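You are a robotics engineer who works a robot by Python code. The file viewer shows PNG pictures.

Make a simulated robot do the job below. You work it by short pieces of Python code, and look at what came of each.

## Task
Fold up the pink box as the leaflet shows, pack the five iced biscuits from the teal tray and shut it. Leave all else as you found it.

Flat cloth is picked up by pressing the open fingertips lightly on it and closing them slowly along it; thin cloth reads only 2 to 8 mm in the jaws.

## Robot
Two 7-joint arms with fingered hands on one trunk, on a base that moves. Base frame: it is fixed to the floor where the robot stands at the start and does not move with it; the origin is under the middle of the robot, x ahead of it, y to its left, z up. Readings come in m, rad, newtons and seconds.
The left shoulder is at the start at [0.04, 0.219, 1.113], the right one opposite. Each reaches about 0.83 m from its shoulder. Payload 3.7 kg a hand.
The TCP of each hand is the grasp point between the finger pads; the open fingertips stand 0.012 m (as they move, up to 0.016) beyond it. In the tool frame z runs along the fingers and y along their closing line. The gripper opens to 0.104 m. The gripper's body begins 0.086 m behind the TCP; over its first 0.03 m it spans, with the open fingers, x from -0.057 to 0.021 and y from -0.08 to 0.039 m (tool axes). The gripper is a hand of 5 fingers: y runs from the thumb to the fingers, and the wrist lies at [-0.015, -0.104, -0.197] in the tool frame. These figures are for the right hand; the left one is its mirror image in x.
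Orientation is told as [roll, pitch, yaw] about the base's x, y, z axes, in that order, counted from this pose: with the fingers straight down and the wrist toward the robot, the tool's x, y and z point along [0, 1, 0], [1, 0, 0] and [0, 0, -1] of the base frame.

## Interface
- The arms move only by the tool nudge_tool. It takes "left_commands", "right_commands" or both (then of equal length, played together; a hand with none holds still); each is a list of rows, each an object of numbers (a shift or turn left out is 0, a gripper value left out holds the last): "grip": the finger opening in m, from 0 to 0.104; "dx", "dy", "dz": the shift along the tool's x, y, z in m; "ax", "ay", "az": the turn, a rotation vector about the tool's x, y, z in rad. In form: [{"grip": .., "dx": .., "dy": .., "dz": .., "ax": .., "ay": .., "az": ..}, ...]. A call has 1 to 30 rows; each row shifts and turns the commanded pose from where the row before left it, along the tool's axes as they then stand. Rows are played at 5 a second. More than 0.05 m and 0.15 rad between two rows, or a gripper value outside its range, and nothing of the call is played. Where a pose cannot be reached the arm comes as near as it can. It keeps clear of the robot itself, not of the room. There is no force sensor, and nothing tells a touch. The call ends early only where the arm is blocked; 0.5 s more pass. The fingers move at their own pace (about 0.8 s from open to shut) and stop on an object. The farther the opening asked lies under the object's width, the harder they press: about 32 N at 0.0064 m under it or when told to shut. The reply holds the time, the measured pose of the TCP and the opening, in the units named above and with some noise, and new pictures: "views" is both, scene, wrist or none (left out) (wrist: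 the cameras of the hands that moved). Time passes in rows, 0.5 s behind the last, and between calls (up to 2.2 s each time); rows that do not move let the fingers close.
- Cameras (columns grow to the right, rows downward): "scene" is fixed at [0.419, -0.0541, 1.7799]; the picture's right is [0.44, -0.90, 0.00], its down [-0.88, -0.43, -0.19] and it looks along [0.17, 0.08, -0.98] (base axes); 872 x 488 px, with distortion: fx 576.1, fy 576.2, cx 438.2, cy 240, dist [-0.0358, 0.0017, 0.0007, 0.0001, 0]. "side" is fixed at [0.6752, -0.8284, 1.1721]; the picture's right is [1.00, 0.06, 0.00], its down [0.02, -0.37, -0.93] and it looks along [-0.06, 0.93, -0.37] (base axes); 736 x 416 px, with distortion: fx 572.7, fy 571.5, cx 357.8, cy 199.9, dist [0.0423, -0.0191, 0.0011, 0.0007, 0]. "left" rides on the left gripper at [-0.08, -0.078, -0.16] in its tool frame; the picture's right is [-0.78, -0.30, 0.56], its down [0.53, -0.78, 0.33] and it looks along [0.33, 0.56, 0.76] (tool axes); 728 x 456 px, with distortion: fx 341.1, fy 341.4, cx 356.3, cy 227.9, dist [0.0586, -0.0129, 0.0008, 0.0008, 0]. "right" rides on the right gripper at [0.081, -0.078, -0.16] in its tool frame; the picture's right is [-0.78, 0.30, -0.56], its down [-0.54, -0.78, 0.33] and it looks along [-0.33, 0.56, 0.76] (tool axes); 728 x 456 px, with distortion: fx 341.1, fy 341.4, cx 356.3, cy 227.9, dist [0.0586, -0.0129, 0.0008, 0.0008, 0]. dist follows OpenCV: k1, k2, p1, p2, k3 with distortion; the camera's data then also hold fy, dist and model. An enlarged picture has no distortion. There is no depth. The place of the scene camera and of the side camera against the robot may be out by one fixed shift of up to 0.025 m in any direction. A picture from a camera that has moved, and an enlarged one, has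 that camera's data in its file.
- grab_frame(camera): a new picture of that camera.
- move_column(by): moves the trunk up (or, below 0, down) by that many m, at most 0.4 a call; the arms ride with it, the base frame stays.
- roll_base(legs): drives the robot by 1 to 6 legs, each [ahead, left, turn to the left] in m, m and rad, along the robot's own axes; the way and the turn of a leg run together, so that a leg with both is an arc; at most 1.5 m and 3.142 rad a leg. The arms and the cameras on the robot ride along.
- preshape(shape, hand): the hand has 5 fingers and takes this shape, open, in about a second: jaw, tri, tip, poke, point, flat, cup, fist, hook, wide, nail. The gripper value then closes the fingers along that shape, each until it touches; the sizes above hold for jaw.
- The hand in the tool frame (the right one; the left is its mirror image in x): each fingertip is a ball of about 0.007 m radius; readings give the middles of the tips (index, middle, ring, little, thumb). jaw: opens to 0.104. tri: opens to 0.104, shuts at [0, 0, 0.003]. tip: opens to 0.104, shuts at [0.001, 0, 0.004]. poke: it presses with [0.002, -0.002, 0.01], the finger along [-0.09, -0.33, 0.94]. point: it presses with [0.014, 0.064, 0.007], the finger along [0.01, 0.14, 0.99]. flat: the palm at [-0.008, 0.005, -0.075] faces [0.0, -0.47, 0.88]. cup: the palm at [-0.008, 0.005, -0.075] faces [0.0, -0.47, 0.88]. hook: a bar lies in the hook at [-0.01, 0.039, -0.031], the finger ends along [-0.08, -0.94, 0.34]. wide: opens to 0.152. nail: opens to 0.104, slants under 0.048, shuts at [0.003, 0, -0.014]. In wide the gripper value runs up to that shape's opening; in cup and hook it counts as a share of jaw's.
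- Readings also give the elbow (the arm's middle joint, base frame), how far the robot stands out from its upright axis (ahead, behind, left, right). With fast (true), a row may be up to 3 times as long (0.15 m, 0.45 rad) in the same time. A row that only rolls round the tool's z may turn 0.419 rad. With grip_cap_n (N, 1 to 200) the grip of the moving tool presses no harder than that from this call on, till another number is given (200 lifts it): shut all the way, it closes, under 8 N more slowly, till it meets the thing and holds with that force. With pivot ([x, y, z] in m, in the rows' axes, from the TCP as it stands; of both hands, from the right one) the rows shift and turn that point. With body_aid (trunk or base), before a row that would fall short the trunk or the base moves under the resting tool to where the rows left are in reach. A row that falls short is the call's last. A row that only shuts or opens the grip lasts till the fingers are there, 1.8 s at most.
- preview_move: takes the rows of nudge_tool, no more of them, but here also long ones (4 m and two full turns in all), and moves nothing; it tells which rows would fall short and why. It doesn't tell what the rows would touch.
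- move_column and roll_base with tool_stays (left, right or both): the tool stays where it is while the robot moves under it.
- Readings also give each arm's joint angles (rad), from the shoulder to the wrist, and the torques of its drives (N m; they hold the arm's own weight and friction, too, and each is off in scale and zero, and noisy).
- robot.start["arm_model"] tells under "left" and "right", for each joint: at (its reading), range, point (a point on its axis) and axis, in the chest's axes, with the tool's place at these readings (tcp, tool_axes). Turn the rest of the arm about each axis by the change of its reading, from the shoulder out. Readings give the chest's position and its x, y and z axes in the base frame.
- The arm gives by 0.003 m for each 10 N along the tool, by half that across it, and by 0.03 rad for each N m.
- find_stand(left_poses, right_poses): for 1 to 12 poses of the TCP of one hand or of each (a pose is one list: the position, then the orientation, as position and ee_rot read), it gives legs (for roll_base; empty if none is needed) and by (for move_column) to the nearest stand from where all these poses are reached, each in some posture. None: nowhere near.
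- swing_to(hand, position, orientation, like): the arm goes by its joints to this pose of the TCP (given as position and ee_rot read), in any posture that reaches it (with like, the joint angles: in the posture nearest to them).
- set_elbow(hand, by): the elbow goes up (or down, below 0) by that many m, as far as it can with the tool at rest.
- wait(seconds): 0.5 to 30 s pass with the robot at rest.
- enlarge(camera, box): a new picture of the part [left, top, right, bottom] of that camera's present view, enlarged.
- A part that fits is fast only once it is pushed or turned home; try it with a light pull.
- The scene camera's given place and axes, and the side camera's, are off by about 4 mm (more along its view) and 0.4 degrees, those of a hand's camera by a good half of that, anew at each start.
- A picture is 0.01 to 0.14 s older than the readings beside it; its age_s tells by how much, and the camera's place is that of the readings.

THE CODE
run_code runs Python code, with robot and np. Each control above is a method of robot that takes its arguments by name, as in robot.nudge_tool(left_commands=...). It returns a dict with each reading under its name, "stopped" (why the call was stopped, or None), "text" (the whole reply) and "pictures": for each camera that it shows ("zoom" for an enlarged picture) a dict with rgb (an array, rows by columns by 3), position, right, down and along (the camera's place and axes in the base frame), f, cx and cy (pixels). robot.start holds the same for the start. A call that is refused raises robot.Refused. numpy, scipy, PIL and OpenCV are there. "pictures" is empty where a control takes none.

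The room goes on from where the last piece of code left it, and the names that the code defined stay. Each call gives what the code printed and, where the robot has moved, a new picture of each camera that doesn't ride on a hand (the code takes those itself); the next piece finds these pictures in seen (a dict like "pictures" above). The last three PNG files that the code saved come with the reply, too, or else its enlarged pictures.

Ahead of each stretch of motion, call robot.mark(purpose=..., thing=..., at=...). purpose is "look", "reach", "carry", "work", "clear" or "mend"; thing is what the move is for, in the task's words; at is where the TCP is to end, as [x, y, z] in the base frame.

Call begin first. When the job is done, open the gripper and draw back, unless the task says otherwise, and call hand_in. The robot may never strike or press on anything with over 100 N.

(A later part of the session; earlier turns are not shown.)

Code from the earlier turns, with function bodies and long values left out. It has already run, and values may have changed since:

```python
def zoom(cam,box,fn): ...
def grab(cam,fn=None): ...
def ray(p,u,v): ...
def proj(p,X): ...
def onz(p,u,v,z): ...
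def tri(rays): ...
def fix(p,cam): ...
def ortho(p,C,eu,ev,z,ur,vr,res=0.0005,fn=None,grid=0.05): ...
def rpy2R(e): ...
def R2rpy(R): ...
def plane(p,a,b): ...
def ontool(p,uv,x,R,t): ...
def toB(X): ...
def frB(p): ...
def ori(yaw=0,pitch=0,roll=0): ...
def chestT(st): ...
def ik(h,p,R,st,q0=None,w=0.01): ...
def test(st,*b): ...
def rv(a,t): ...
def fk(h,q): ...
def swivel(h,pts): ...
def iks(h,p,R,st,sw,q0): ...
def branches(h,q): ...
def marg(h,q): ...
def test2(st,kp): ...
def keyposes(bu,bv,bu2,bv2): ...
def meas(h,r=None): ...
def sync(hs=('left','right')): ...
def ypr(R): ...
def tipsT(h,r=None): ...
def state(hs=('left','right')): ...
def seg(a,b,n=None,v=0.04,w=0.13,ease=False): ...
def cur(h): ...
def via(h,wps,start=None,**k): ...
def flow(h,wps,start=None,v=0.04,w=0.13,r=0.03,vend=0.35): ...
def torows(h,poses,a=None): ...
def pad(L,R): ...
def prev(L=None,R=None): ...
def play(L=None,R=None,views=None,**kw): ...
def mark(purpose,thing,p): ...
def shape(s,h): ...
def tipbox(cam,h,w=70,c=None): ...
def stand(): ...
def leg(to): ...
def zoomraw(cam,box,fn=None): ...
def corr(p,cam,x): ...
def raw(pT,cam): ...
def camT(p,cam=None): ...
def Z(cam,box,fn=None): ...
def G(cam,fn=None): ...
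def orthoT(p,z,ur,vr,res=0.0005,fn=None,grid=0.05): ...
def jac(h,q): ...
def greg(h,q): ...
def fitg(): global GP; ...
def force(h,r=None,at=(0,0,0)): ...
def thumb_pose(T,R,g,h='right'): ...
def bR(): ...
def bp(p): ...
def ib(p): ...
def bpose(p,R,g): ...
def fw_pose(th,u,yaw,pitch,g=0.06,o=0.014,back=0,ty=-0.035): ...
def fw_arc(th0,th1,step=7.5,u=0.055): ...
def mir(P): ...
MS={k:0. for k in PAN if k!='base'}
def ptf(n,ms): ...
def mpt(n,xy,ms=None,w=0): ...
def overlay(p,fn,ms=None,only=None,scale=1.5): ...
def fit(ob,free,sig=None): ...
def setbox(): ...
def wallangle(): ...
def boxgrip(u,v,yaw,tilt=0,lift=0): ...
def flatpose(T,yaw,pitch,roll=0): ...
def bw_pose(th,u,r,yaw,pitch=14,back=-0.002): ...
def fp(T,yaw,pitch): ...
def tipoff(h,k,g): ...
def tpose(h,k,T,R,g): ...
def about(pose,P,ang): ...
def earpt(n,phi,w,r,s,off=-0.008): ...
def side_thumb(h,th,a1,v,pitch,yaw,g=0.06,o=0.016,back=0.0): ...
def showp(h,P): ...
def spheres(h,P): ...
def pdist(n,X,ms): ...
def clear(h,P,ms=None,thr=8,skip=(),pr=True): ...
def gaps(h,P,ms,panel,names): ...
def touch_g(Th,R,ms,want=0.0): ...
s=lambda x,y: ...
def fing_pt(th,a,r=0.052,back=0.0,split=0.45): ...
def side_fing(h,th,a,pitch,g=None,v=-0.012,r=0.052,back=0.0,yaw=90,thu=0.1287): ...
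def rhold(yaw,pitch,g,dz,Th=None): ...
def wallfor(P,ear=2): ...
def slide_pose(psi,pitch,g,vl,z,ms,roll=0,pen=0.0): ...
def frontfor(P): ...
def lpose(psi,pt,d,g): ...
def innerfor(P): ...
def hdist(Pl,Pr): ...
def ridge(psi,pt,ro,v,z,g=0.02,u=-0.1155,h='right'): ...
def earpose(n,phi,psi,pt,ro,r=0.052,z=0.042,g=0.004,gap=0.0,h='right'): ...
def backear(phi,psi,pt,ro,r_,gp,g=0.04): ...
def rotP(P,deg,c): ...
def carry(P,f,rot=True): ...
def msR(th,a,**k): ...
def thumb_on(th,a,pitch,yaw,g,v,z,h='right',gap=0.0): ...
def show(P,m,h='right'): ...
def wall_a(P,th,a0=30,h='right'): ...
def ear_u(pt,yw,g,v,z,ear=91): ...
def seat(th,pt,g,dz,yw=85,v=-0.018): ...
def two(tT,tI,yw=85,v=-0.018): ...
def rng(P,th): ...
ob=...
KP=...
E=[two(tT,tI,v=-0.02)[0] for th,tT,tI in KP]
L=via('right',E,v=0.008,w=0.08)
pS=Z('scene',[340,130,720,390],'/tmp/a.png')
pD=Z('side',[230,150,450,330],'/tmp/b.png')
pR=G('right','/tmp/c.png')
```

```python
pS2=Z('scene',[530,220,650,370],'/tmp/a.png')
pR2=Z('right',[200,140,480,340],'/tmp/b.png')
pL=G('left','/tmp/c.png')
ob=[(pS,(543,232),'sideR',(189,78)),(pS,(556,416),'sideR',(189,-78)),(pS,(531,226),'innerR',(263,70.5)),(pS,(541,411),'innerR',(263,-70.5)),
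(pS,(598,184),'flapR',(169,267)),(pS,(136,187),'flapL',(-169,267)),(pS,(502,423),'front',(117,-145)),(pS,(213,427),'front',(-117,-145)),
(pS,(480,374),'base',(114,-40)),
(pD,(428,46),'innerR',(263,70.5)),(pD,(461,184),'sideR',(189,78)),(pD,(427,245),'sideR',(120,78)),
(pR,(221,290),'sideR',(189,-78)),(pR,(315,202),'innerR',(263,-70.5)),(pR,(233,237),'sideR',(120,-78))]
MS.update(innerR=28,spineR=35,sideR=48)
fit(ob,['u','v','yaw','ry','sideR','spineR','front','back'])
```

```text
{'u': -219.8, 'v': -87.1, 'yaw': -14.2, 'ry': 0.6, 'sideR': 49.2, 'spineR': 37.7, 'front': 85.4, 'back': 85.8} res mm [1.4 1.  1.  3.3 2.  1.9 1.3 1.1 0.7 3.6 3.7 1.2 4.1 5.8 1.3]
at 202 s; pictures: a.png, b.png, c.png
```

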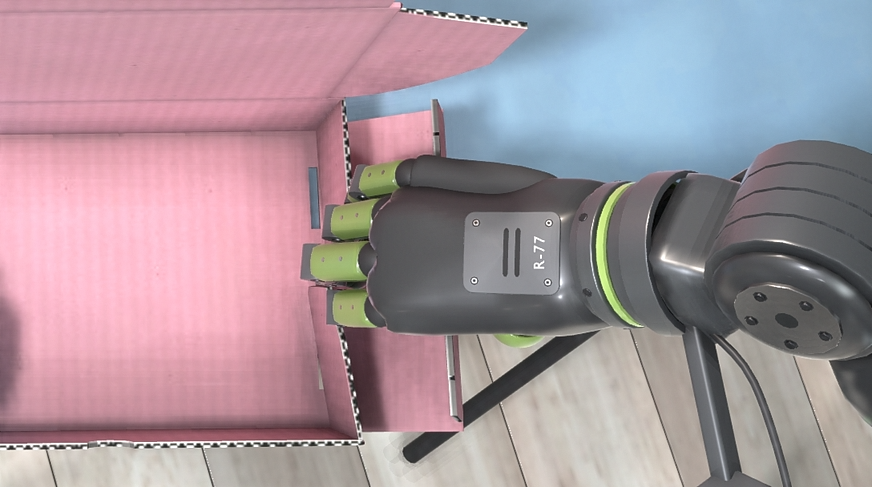

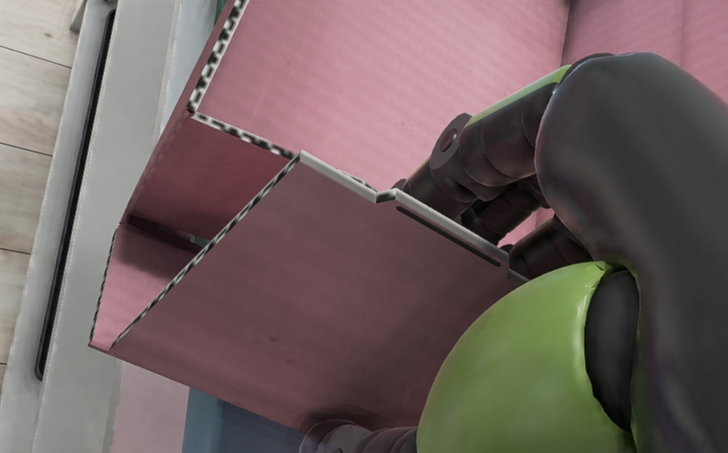

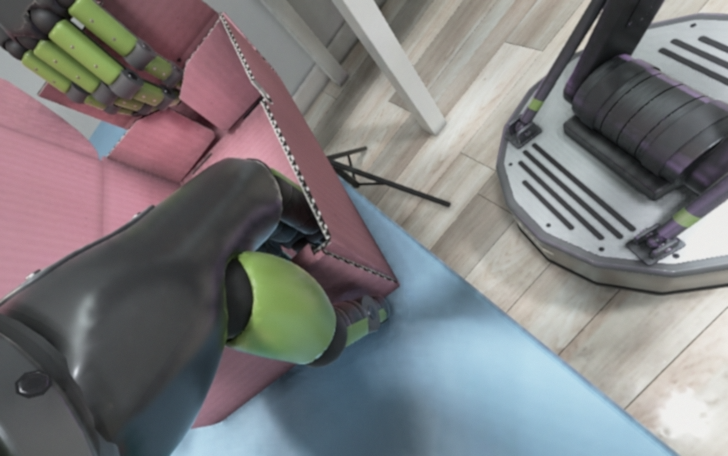

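```python
ob=[(pS2,(444,111),'sideR',(189,78)),(pS2,(464,432),'sideR',(189,-78)),(pS2,(434,100),'innerR',(263,70.5)),(pS2,(454,421),'innerR',(263,-70.5)),
(pS2,(526,26),'flapR',(169,267)),(pS,(136,187),'flapL',(-169,267)),(pS2,(360,443),'front',(117,-145)),(pS,(213,427),'front',(-117,-145)),
(pS2,(314,198),'base',(114,40)),
(pD,(428,46),'innerR',(263,70.5)),(pD,(461,184),'sideR',(189,78)),(pD,(427,245),'sideR',(120,78)),(pD,(157,294),'sideR',(120,-78)),
(pR2,(90,346),'sideR',(189,-78)),(pR2,(301,153),'innerR',(263,-70.5)),(pR2,(118,224),'sideR',(120,-78)),(pR2,(192,112),'front',(117,-145))]
fit(ob,['u','v','yaw','ry','sideR','spineR','innerR','front','back'])
overlay(pD,'/tmp/a.png'); overlay(pR2,'/tmp/b.png'); overlay(pS2,'/tmp/c.png')
setbox(); print(np.round([ib(v)*1e3 for v in tipsT('right')])); print([np.round(pdist(n,np.array(tipsT('right'))[4:5],MS),1) for n in ('sideR','spineR','innerR')])
```

```text
{'u': -217.4, 'v': -88.0, 'yaw': -14.5, 'ry': -0.6, 'sideR': 47.1, 'spineR': 50.5, 'innerR': 10.1, 'front': 85.6, 'back': 85.7} res mm [1.6 1.4 0.4 1.4 2.1 2.1 2.2 1.9 2.1 4.3 4.  2.1 2.8 3.  3.3 1.4 1.6]
[[134. -21.  63.]
 [127.  -3.  62.]
 [127.  13.  64.]
 [126.  28.  76.]
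 [165. -18.  62.]]
[array([7.5]), array([2.1]), array([0.])]
at 202 s; pictures: a.png, b.png, c.png
```

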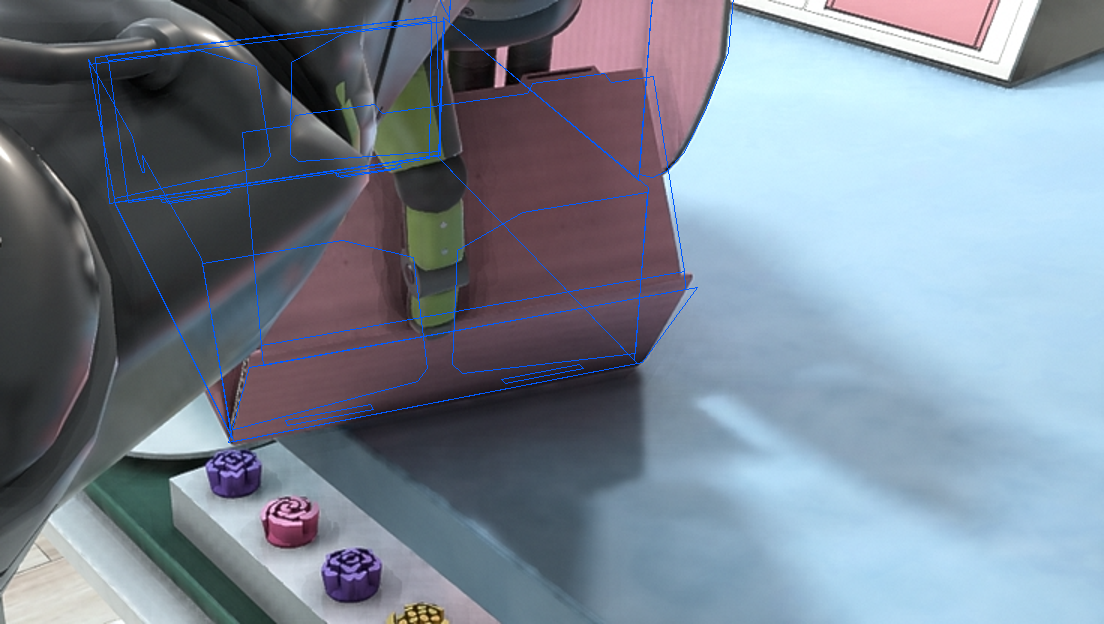

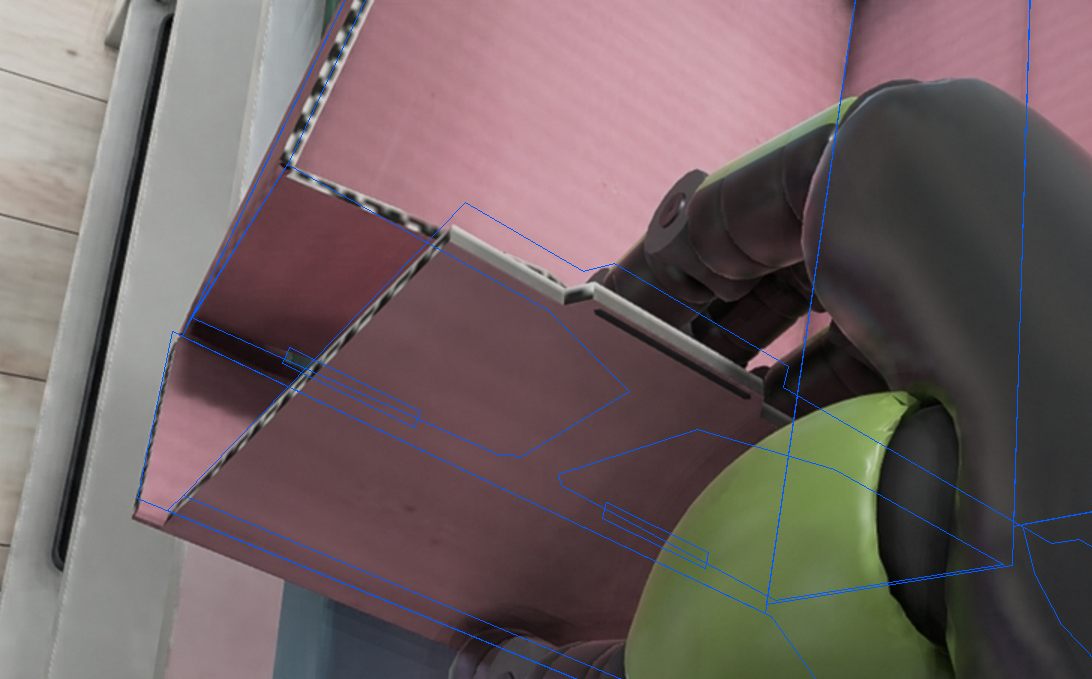

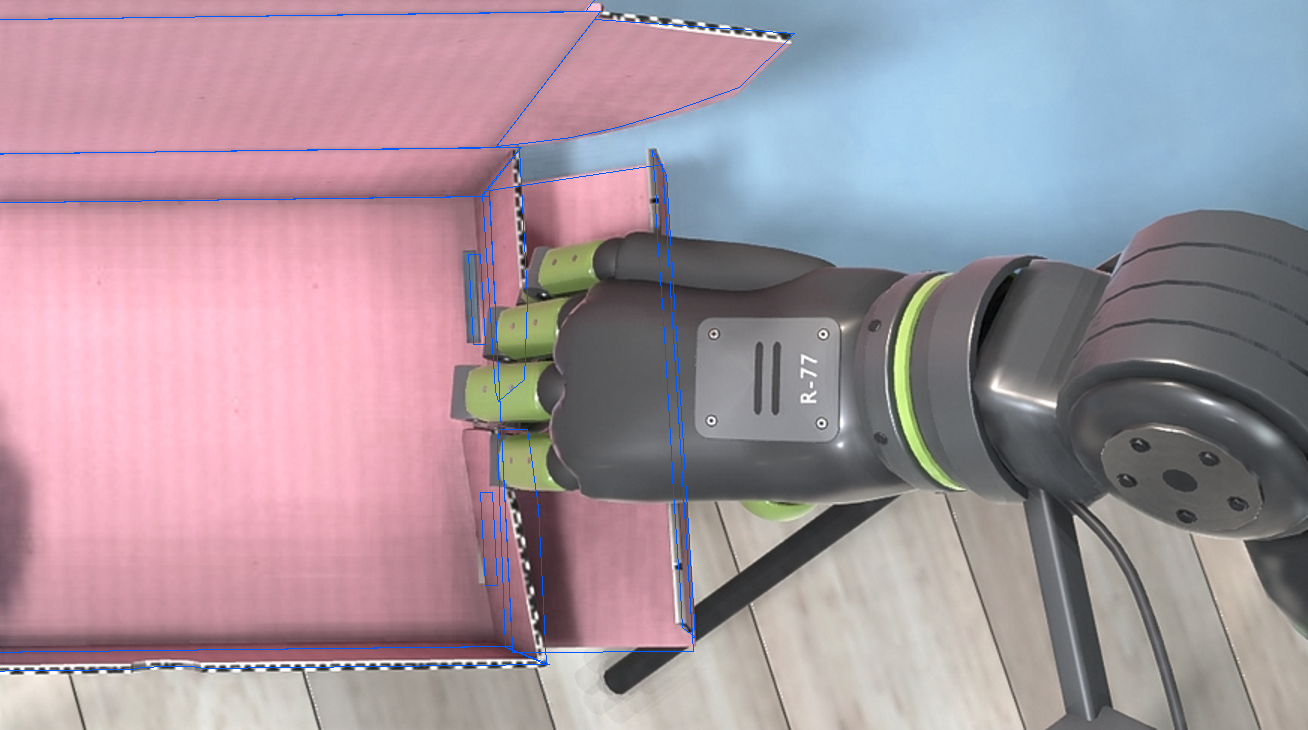

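```python
MS.update(u=-218.8,v=-86.5,yaw=-14.8,ry=0,front=84.6,back=86.2); setbox()
def arc(th,rho,tau,pt,g,v=-0.02,yw=87):
    t=np.radians(th); return tpose('right','thumb',[0.12+rho*np.cos(t)+tau*np.sin(t)-0.001,v,0.0015+rho*np.sin(t)-tau*np.cos(t)],ori(yw,pt),g)
AR=[(57,0.078,0.000,8,0.04),(66,0.077,0.002,16,0.062),(77,0.074,0.004,26,0.088),(86,0.071,0.006,35,0.1),(91,0.070,0.007,41,0.1)]
E=[arc(*a) for a in AR]
for a,P in zip(AR,E):
    print(a); show(P,msR(a[0],58,earFR=86,earBR=86))
L=via('right',E,v=0.02,w=0.1); print(len(L)); prev(None,L)
```

```text
(57, 0.078, 0.0, 8, 0.04)
{'thumb': array([161., -20.,  67.]), 'index': array([107., -23.,  74.]), 'middle': array([108.,  -6.,  74.]), 'ring': array([108.,  10.,  78.]), 'little': array([110.,  25.,  90.])} wristT [ 0.036 -0.165  1.076]
    earFR:indexTip 8, sideR:thumb1 1, spineR:thumb1 -5, innerR:thumb1 -5
(66, 0.077, 0.002, 16, 0.062)
{'thumb': array([152., -20.,  71.]), 'index': array([ 78., -22.,  91.]), 'middle': array([79., -5., 91.]), 'ring': array([80., 11., 95.]), 'little': array([ 83.,  26., 107.])} wristT [ 0.04  -0.167  1.067]
    sideR:thumb1 0, spineR:thumb1 -4, innerR:thumb1 -4
(77, 0.074, 0.004, 26, 0.088)
{'thumb': array([140., -20.,  73.]), 'index': array([ 47., -21., 117.]), 'middle': array([ 48.,  -4., 117.]), 'ring': array([ 49.,  12., 121.]), 'little': array([ 54.,  27., 132.])} wristT [ 0.044 -0.168  1.051]
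    sideR:thumb1 -2, spineR:thumb1 -4, innerR:thumb1 -1
(86, 0.071, 0.006, 35, 0.1)
{'thumb': array([130., -20.,  72.]), 'index': array([ 35., -21., 137.]), 'middle': array([ 36.,  -4., 137.]), 'ring': array([ 39.,  12., 141.]), 'little': array([ 45.,  27., 151.])} wristT [ 0.052 -0.172  1.03 ]
    earFR:thumb1 3, sideR:thumb1 -4, spineR:thumb1 -4, innerR:thumb1 2
(91, 0.07, 0.007, 41, 0.1)
{'thumb': array([125., -20.,  72.]), 'index': array([ 37., -21., 146.]), 'middle': array([ 38.,  -4., 146.]), 'ring': array([ 41.,  11., 150.]), 'little': array([ 49.,  27., 159.])} wristT [ 0.06  -0.174  1.013]
    earFR:thumb1 0, sideR:thumb1 -3, spineR:thumb1 -3, innerR:thumb1 3
10
every row is in reach
right fingertips at the last pose, as now bent (base frame): [[0.514, -0.16, 0.942], [0.528, -0.15, 0.944], [0.545, -0.15, 0.943], [0.561, -0.148, 0.956], [0.535, -0.192, 0.91]]
at 202 s; pictures: scene, side
```

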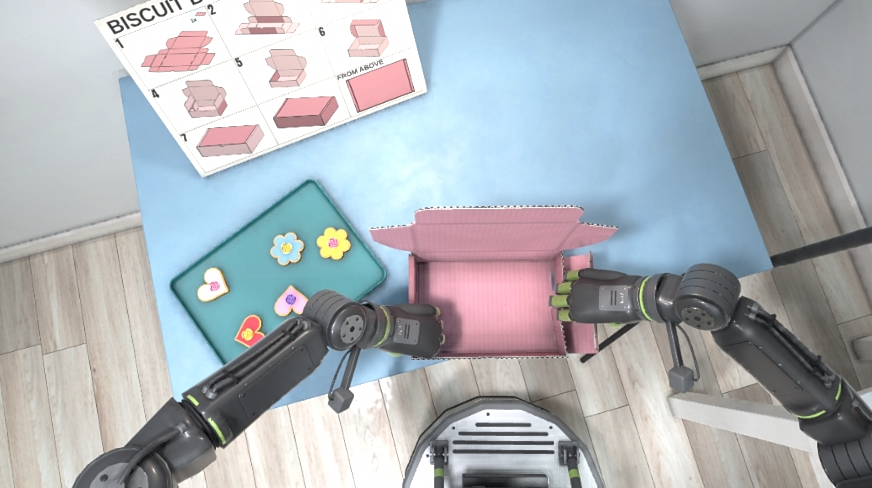

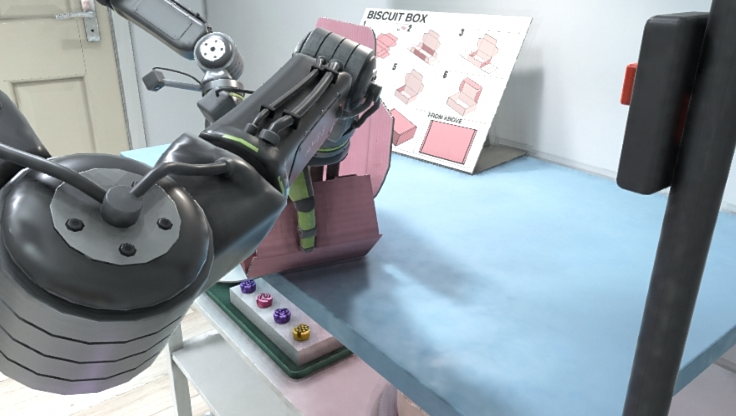

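```python
mark('work','right side wall of the pink box',E[-1][0])
r=play(None,L); state(); print(force('right'),force('left'))
pS=Z('scene',[340,130,720,390],'/tmp/a.png')
pD=Z('side',[200,100,460,310],'/tmp/b.png')
pR=G('right','/tmp/c.png')
print(np.round([ib(v)*1e3 for v in tipsT('right')]))
```

```text
t 204.9 stopped None base [-0.2505 -0.5479] hd -15.6 chest z 1.2112
left p [-0.3423 -0.1158  0.8328] ypr [-111.4   -1.8   -0.3] dev mm [ 3.7 -1.8  9.8] deg 0.38 grip 0.0056 jaw
   q [1.405, 0.984, -1.943, 1.733, 2.056, -0.778, -1.276] tq [5.77, 0.94, -0.51, 0.03, -1.26, 0.68, -0.37] elb [-0.6453 -0.2034  1.1754]
   tips [[-6.8, 6.5, 2.0], [9.9, 5.9, 1.9], [26.5, 6.0, -2.3], [43.2, 15.1, -13.3], [-2.9, -11.9, 2.5]]
right p [-0.1411 -0.1248  0.9349] ypr [72.  40.5 -0.3] dev mm [1.4 0.3 1.9] deg 0.58 grip 0.0944 jaw
   q [0.534, 0.487, -0.654, 1.618, 1.871, -1.004, -1.189] tq [9.38, 0.72, 3.08, 4.26, 0.64, -0.02, 0.05] elb [ 0.1456 -0.4536  0.9747]
   tips [[6.1, 56.5, 2.8], [-11.0, 57.2, 4.4], [-28.0, 57.2, 0.6], [-42.6, 55.8, -18.5], [0.7, -54.9, 1.6]]
[2.7 0.5 3.4] [-3.2 -2.5 23.1]
[[ 40. -21. 148.]
 [ 39.  -4. 147.]
 [ 43.  13. 150.]
 [ 57.  27. 164.]
 [125. -20.  77.]]
at 205 s; pictures: scene, side, a.png, b.png, c.png
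```

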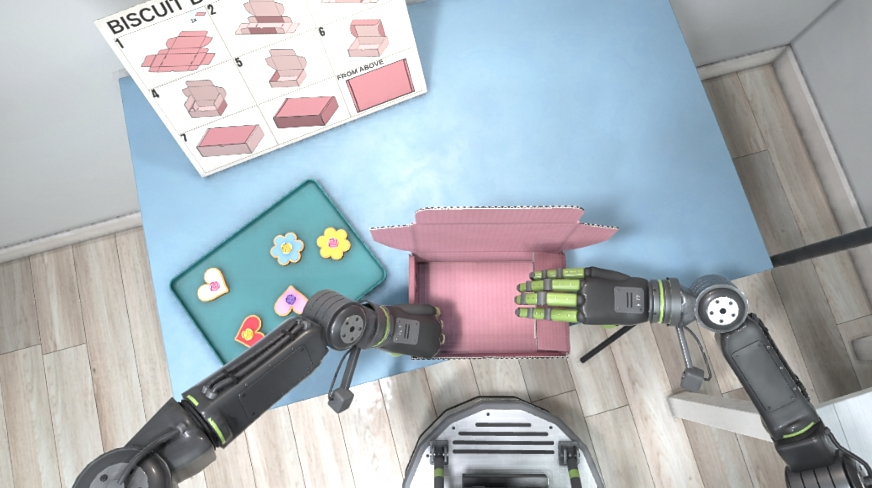

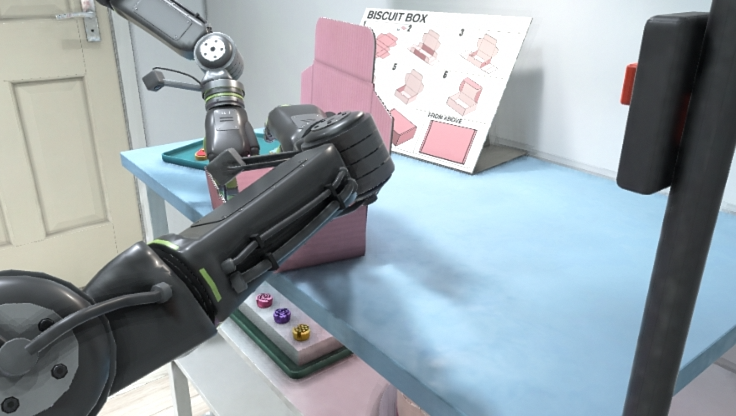

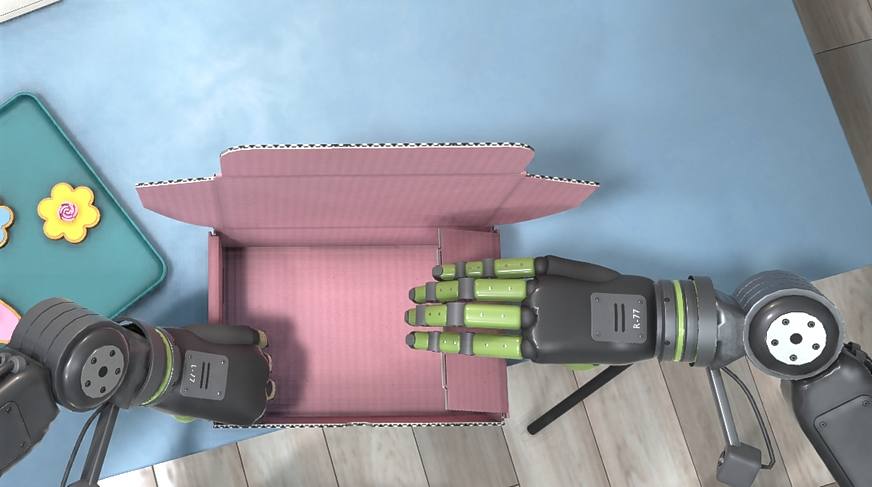

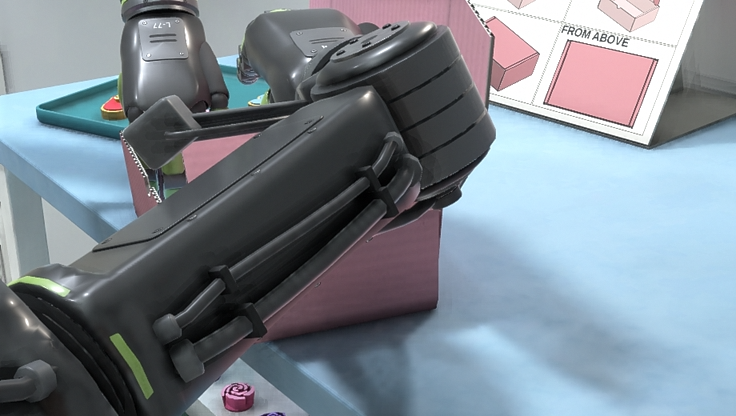

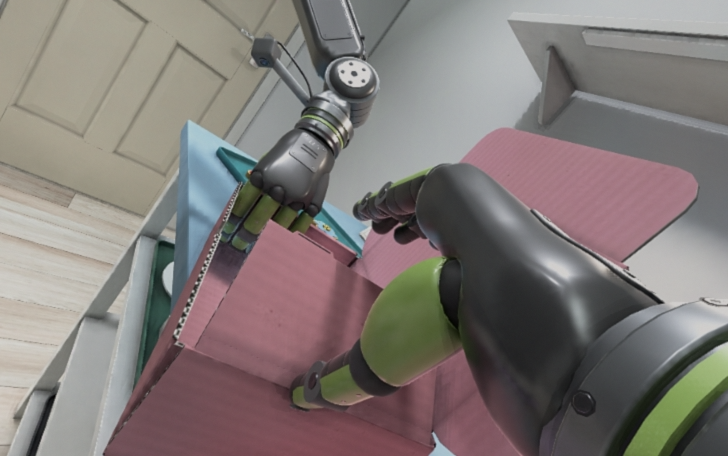

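```python
pS2=Z('scene',[500,210,620,360],'/tmp/a.png')
ob=[(pS,(500,231),'sideR',(189,78)),(pS,(509,417),'sideR',(189,-78)),(pS,(439,229),'innerR',(263,70.5)),(pS,(446,409),'innerR',(263,-70.5)),
(pS,(599,184),'flapR',(169,267)),(pS,(136,187),'flapL',(-169,267)),(pS,(502,423),'front',(117,-145)),(pS,(213,427),'front',(-117,-145)),
(pD,(437,308),'sideR',(120,78)),(pD,(442,210),'sideR',(189,78)),
(pR,(181,347),'sideR',(189,-78)),(pR,(268,220),'innerR',(263,-70.5))]
MS.update(innerR=28,spineR=35,sideR=86)
fit(ob,['u','v','yaw','sideR','spineR','front','back'])
overlay(pS2,'/tmp/b.png'); overlay(pR,'/tmp/c.png')
```

```text
{'u': -219.2, 'v': -87.2, 'yaw': -14.9, 'sideR': 88.2, 'spineR': 28.7, 'front': 85.3, 'back': 85.9} res mm [1.4 2.1 0.6 1.1 0.6 1.  1.1 1.  0.9 1.6 2.1 1.6]
at 205 s; pictures: a.png, b.png, c.png
```

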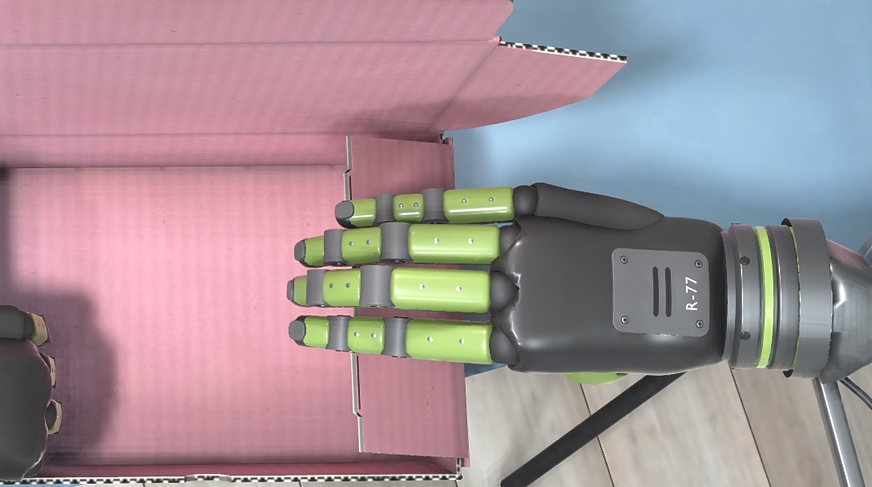

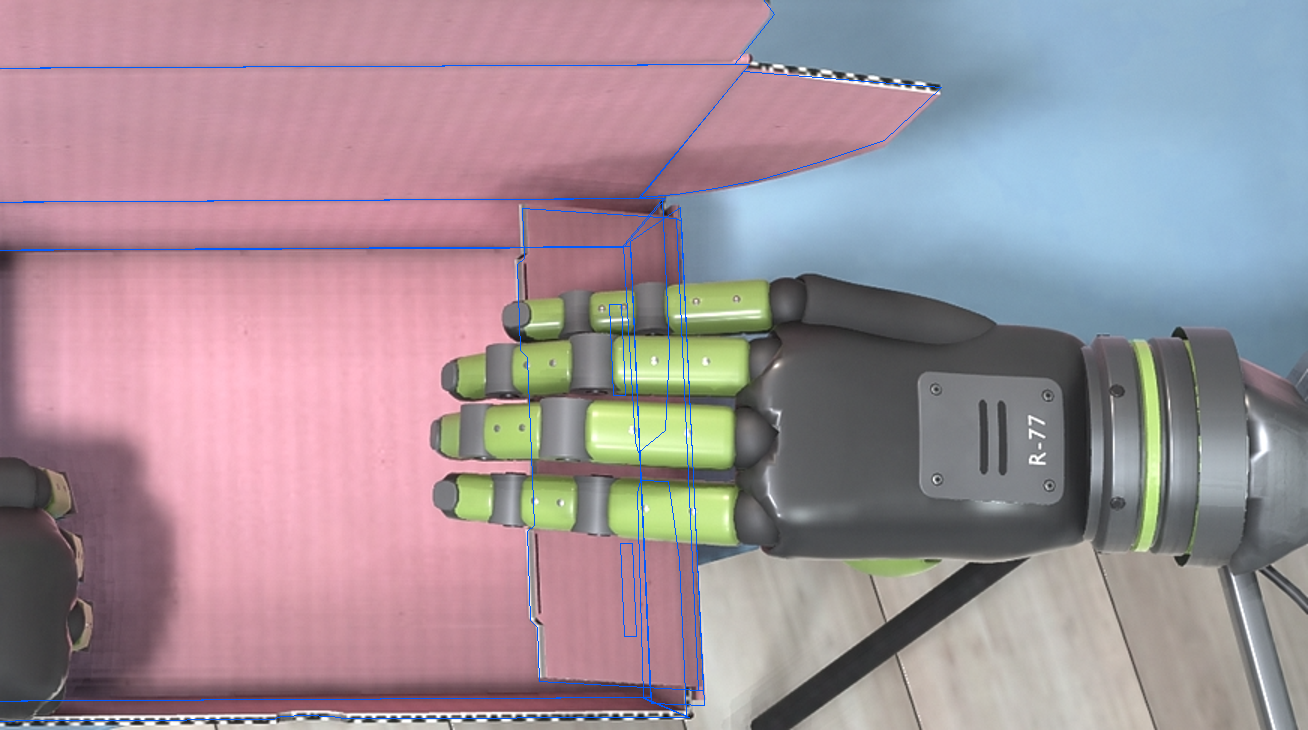

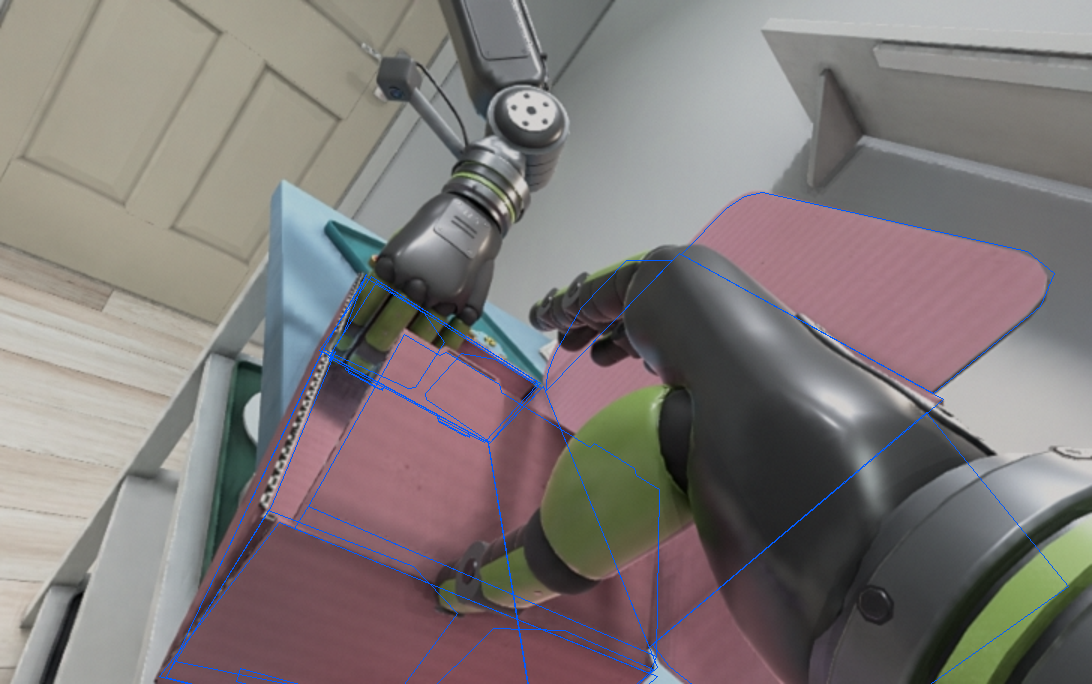

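```python
setbox()
E=[two((0.125,0.073),(0.064,0.132),yw=88,v=-0.021)[0],two((0.1265,0.066),(0.074,0.108),yw=89,v=-0.024)[0]]
AA=[(80,33,-0.036),(101,29,-0.043),(120,25,-0.05)]
E+=[side_fing('right',90,a,pt,None,v,r=0.05,thu=0.1275) for a,pt,v in AA]
for a,P in zip([57,62,80,101,120],E): print(a,round(P[2],3),ypr(bR().T@P[1])); show(P,msR(90,a,earFR=90,earBR=90))
L=via('right',E,v=0.016,w=0.1); print(len(L)); 
rows=torows('right',L); print(robot.preview_move(right_commands=rows)['text'][:100]) if False else None
```

```text
57 0.07 [88. 44. -0.]
{'thumb': array([125., -21.,  73.]), 'index': array([ 63., -25., 131.]), 'middle': array([ 64.,  -8., 131.]), 'ring': array([ 66.,   8., 135.]), 'little': array([ 75.,  23., 144.])} wristT [ 0.076 -0.178  0.995]
    earFR:thumb1 3, sideR:thumb1 -3, spineR:thumb1 -3, innerR:thumb1 1
62 0.053 [89.  38.7  0. ]
{'thumb': array([126., -24.,  66.]), 'index': array([ 73., -29., 107.]), 'middle': array([ 74., -12., 107.]), 'ring': array([ 76.,   4., 111.]), 'little': array([ 83.,  19., 121.])} wristT [ 0.074 -0.178  1.   ]
    earFR:thumb1 1, sideR:thumb1 -3, spineR:thumb1 -0, innerR:indexTip -1
80 0.057 [90. 33.  0.]
{'thumb': array([129., -30.,  55.]), 'index': array([ 68., -36.,  93.]), 'middle': array([ 68., -19.,  93.]), 'ring': array([70., -3., 97.]), 'little': array([ 75.,  12., 107.])} wristT [ 0.062 -0.177  1.007]
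    earFR:thumb1 3, sideR:thumb1 -0, innerR:indexTip 1
101 0.058 [90. 29.  0.]
{'thumb': array([128., -37.,  40.]), 'index': array([ 65., -43.,  74.]), 'middle': array([ 65., -26.,  74.]), 'ring': array([ 66., -10.,  78.]), 'little': array([71.,  6., 89.])} wristT [ 0.05  -0.182  1.003]
    earFR:thumb1 2, sideR:thumb1 -1, innerR:indexTip 1
120 0.052 [90. 25.  0.]
{'thumb': array([128., -44.,  29.]), 'index': array([ 67., -50.,  57.]), 'middle': array([ 67., -33.,  57.]), 'ring': array([ 68., -17.,  61.]), 'little': array([72., -2., 72.])} wristT [ 0.041 -0.186  1.002]
    earFR:thumb1 2, sideR:thumb1 -1, innerR:middleTip 1
8
at 205 s; pictures: none, as the robot has not moved
```

```python
L=seg(cur('right'),E[0],3)+seg(E[0],E[1],2)+via('right',E[2:],start=E[1],v=0.011,w=0.1); print(len(L))
mark('work','right inner wall of the pink box',E[-1][0])
r=play(None,L); state(); print(force('right'),force('left'))
pS=Z('scene',[340,130,720,390],'/tmp/a.png')
pL=G('left','/tmp/b.png')
pR=G('right','/tmp/c.png')
print(np.round([ib(v)*1e3 for v in tipsT('right')]))
```

```text
11
t 207.6 stopped None base [-0.2506 -0.5479] hd -15.6 chest z 1.2112
left p [-0.3424 -0.1158  0.8328] ypr [-111.4   -1.7   -0.3] dev mm [ 3.6 -1.7  9.8] deg 0.44 grip 0.006 jaw
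   q [1.405, 0.984, -1.943, 1.733, 2.058, -0.78, -1.278] tq [5.4, 0.86, -0.43, -0.03, -1.2, 0.58, -0.36] elb [-0.6453 -0.2034  1.1754]
   tips [[-6.8, 6.5, 2.0], [9.9, 5.9, 1.9], [27.5, 5.0, -1.2], [43.2, 15.1, -13.3], [-2.9, -11.9, 2.5]]
right p [-0.1332 -0.1559  0.8666] ypr [75.  25.2 -0.2] dev mm [ 1.4 -0.7 -1. ] deg 0.34 grip 0.0588 jaw
   q [0.55, 0.534, -0.791, 1.653, 1.653, -1.033, -1.08] tq [10.28, 1.72, 4.26, 5.37, 0.94, 0.25, 0.04] elb [ 0.1561 -0.4602  0.9813]
   tips [[4.9, 36.9, 4.4], [-11.0, 37.0, 3.2], [-27.8, 34.0, 0.2], [-42.2, 33.6, -12.4], [-1.5, -36.3, 3.2]]
[1.  0.9 0.5] [-3.  -2.1 22.8]
[[ 65. -49.  57.]
 [ 66. -33.  58.]
 [ 70. -17.  60.]
 [ 76.  -2.  71.]
 [132. -43.  27.]]
at 208 s; pictures: scene, side, a.png, b.png, c.png
```

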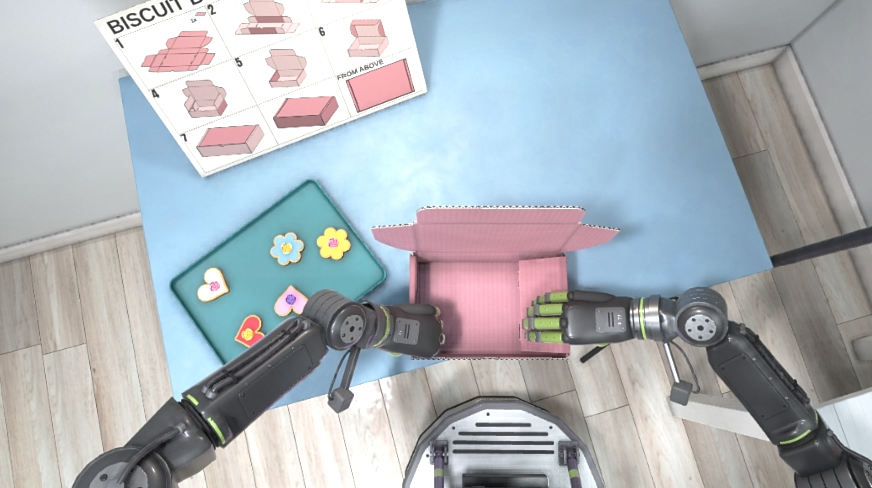

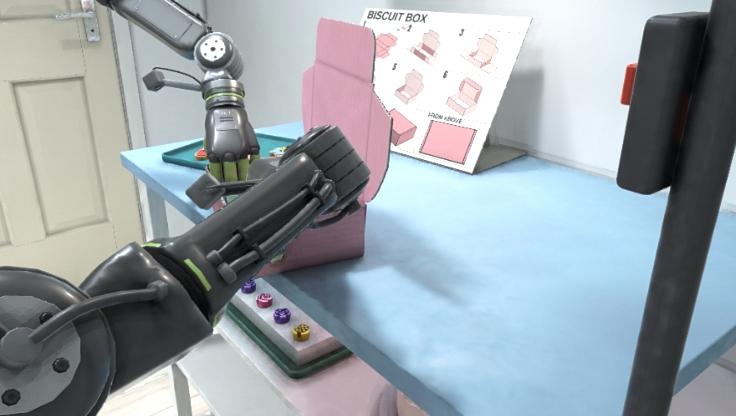

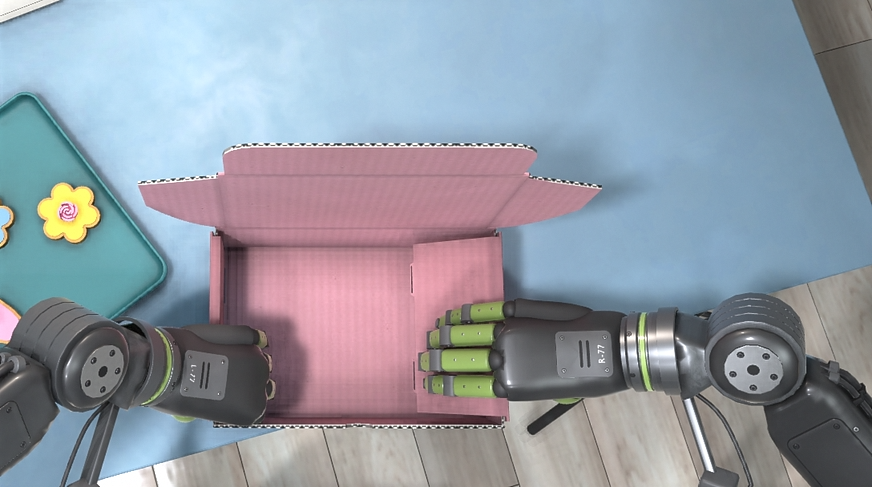

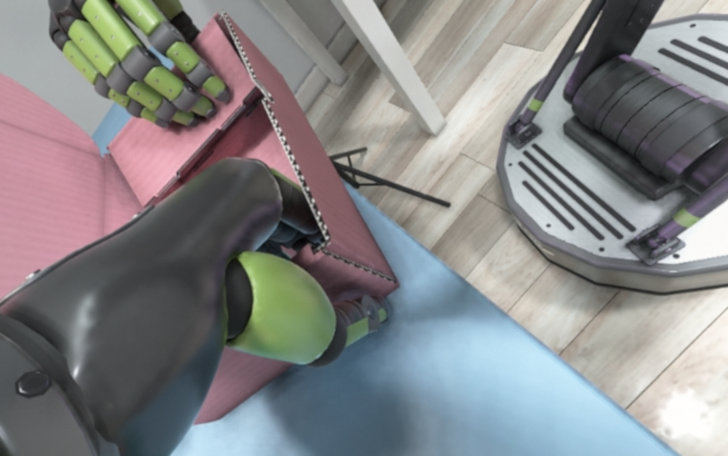

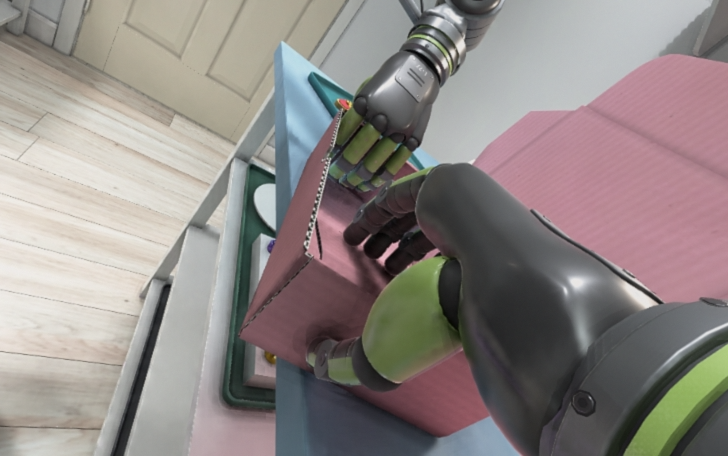

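```python
AA=[(138,19,-0.055),(155,12,-0.059),(170,5,-0.061),(177,1,-0.062)]
E=[side_fing('right',90,a,pt,None,v,r=0.05,thu=0.1275) for a,pt,v in AA]
for (a,_,_),P in zip(AA,E): print(a,round(P[2],3),np.round(ib(P[0]),4)); show(P,msR(90,a,earFR=90,earBR=90))
L=via('right',E[:3],v=0.006,w=0.06); print(len(L))
mark('work','right inner wall of the pink box',E[2][0])
r=play(None,L); state(); print(force('right'),force('left'))
pS=Z('scene',[340,130,720,390],'/tmp/a.png')
pL=Z('left',[40,0,340,230],'/tmp/b.png')
pR=G('right','/tmp/c.png')
print(np.round([ib(v)*1e3 for v in tipsT('right')]))
```

```text
138 0.042 [ 0.1025 -0.049   0.0367]
{'thumb': array([128., -49.,  25.]), 'index': array([ 74., -55.,  42.]), 'middle': array([ 74., -38.,  42.]), 'ring': array([ 75., -22.,  46.]), 'little': array([78., -6., 58.])} wristT [ 0.028 -0.188  1.011]
    earFR:thumb1 2, sideR:thumb1 -1, innerR:middleTip 1
155 0.029 [ 0.1072 -0.053   0.0304]
{'thumb': array([128., -53.,  23.]), 'index': array([ 85., -59.,  31.]), 'middle': array([ 85., -42.,  31.]), 'ring': array([ 85., -26.,  35.]), 'little': array([ 86., -10.,  47.])} wristT [ 0.013 -0.188  1.023]
    earFR:thumb1 2, sideR:thumb1 -1, innerR:indexTip 0
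170 0.016 [ 0.1125 -0.055   0.0269]
{'thumb': array([128., -55.,  23.]), 'index': array([ 97., -61.,  24.]), 'middle': array([ 97., -44.,  24.]), 'ring': array([ 96., -28.,  28.]), 'little': array([ 96., -12.,  40.])} wristT [-0.004 -0.186  1.036]
    earFR:thumb1 2, sideR:thumb1 -1, innerR:indexTip 0
177 0.01 [ 0.1151 -0.056   0.026 ]
{'thumb': array([128., -56.,  23.]), 'index': array([103., -62.,  22.]), 'middle': array([103., -45.,  22.]), 'ring': array([102., -29.,  26.]), 'little': array([101., -13.,  38.])} wristT [-0.015 -0.184  1.043]
    front:indexTip 7, earFR:thumb1 2, sideR:thumb1 -1, innerR:indexTip 0
8
t 210.6 stopped None base [-0.2505 -0.5479] hd -15.7 chest z 1.2112
left p [-0.3417 -0.1162  0.8325] ypr [-111.6   -1.5   -0.3] dev mm [ 4.3 -2.2  9.5] deg 0.54 grip 0.006 jaw
   q [1.401, 0.984, -1.943, 1.731, 2.058, -0.778, -1.281] tq [5.43, 0.77, -0.48, -0.18, -1.17, 0.76, -0.34] elb [-0.6463 -0.2024  1.1708]
   tips [[-6.8, 6.5, 2.0], [9.9, 5.9, 1.9], [27.5, 5.0, -1.2], [43.2, 15.1, -13.3], [-2.9, -11.9, 2.5]]
right p [-0.1224 -0.1701  0.8465] ypr [74.7  5.   0.2] dev mm [ 2.2 -0.9 -1.9] deg 0.43 grip 0.025 jaw
   q [0.698, 0.538, -0.981, 1.744, 1.328, -1.138, -0.721] tq [11.17, -0.06, 4.6, 5.32, 0.92, 0.75, 0.14] elb [ 0.1626 -0.427   1.0076]
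   tips [[6.2, 17.2, 4.8], [-11.3, 18.8, 4.5], [-28.6, 21.4, -1.1], [-42.4, 17.1, -12.1], [-0.7, -17.3, 1.8]]
[2.9 0.6 0.4] [-3.7 -2.3 23.3]
[[ 97. -61.  22.]
 [ 96. -44.  22.]
 [ 94. -27.  28.]
 [ 99. -13.  38.]
 [132. -55.  22.]]
at 211 s; pictures: scene, side, a.png, b.png, c.png
```

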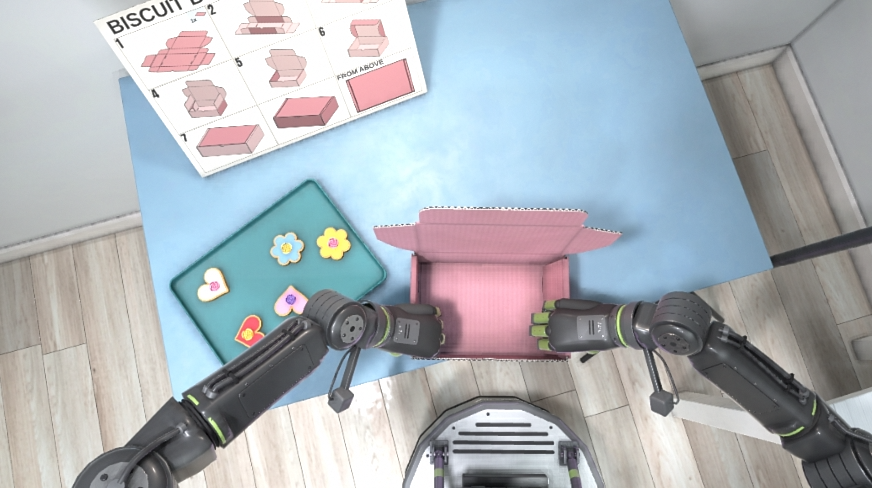

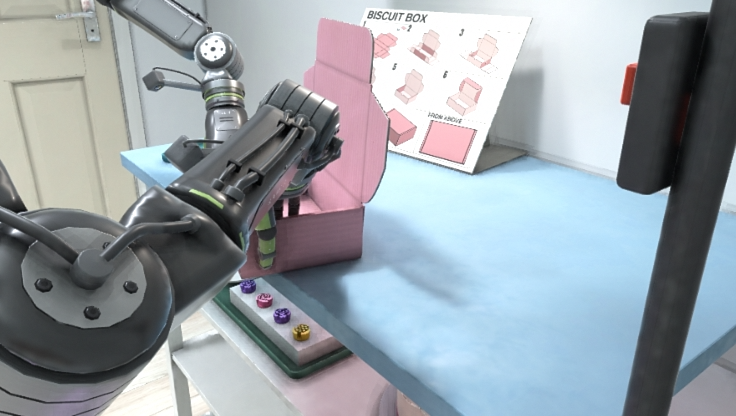

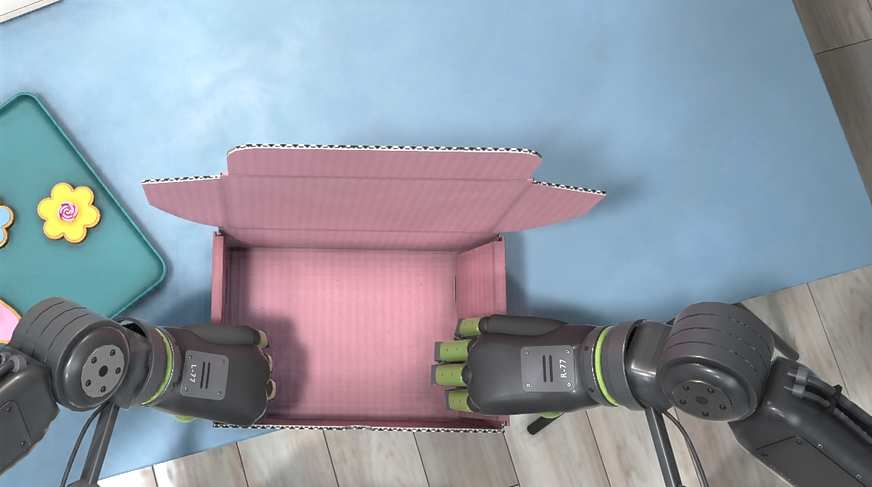

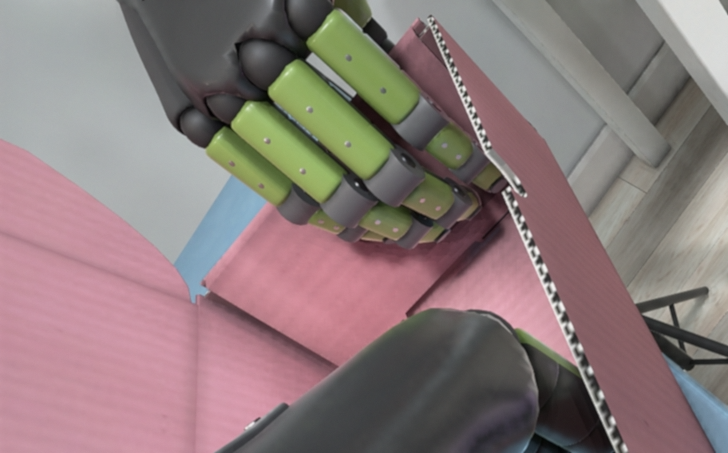

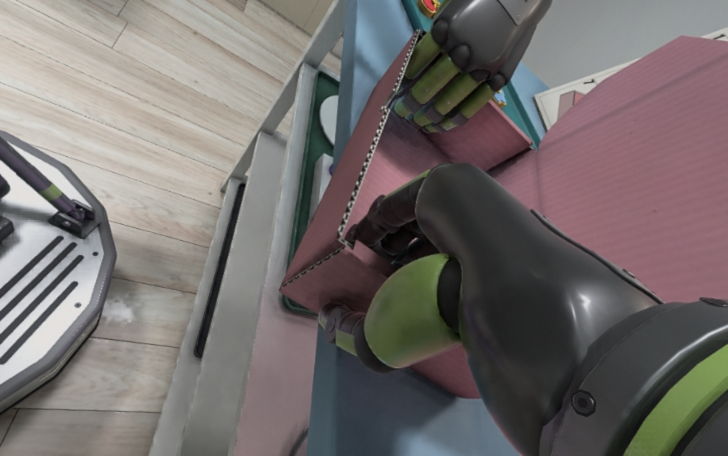

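```python
ob=[(pS,(605,194),'flapR',(169,267)),(pS,(143,183),'flapL',(-169,267)),(pS,(504,430),'front',(117,-145)),(pS,(213,426),'front',(-117,-145)),(pS,(504,235),'sideR',(189,78)),(pS,(215,232),'sideL',(-189,78))]
MS.update(sideR=90,spineR=85,innerR=80,earFR=90,earBR=90)
fit(ob,['u','v','yaw','front','back']); setbox()
print(np.round([ib(v)*1e3 for v in tipsT('right')]))
P=bpose([0.1155,-0.054,0.026],ori(90,0),0.0)
mark('work','right inner wall of the pink box',P[0])
L=seg(cur('right'),(P[0],P[1],0.004),3)+[P,P]
r=play(None,L,grip_cap_n=30); state(); print(force('right'),force('left'))
pS=Z('scene',[340,130,720,390],'/tmp/a.png')
pL=Z('left',[60,40,300,220],'/tmp/b.png')
pS2=Z('scene',[510,220,600,310],'/tmp/c.png')
print(np.round([ib(v)*1e3 for v in tipsT('right')]))
```

```text
{'u': -217.5, 'v': -90.6, 'yaw': -16.3, 'front': 85.8, 'back': 85.6} res mm [1.8 1.7 0.8 0.9 1.5 1.3]
[[ 96. -56.  22.]
 [ 94. -39.  22.]
 [ 92. -21.  28.]
 [ 97.  -7.  38.]
 [131. -49.  22.]]
t 212.6 stopped None base [-0.2504 -0.548 ] hd -15.7 chest z 1.212
left p [-0.3416 -0.1162  0.8324] ypr [-111.6   -1.7   -0.2] dev mm [ 4.4 -2.2  9.4] deg 0.38 grip 0.0061 jaw
   q [1.401, 0.984, -1.943, 1.731, 2.056, -0.778, -1.281] tq [5.67, 0.01, -0.29, -0.04, -1.05, 0.86, -0.25] elb [-0.6463 -0.2024  1.1708]
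   tips [[-6.8, 6.5, 2.0], [9.9, 5.9, 1.9], [27.5, 5.0, -1.2], [43.2, 15.1, -13.3], [-2.9, -11.9, 2.5]]
right p [-0.1168 -0.1771  0.8451] ypr [73.5  0.  -0.1] dev mm [ 5.1 -2.3 -2.4] deg 0.20 grip 0.0118 jaw
   q [0.721, 0.539, -1.016, 1.784, 1.244, -1.189, -0.616] tq [11.99, -2.45, 4.41, 5.69, 1.11, 1.3, 0.18] elb [ 0.1658 -0.4237  1.0112]
   tips [[5.5, 10.4, 3.3], [-10.7, 10.2, 2.2], [-28.4, 11.3, -1.9], [-42.2, 10.6, -12.5], [-0.6, -7.7, 1.4]]
[ 6.  -0.5  0.7] [-4.6 -2.  23. ]
[[111. -60.  20.]
 [111. -44.  21.]
 [110. -26.  26.]
 [111. -13.  36.]
 [129. -54.  22.]]
at 213 s; pictures: scene, side, a.png, b.png, c.png
```

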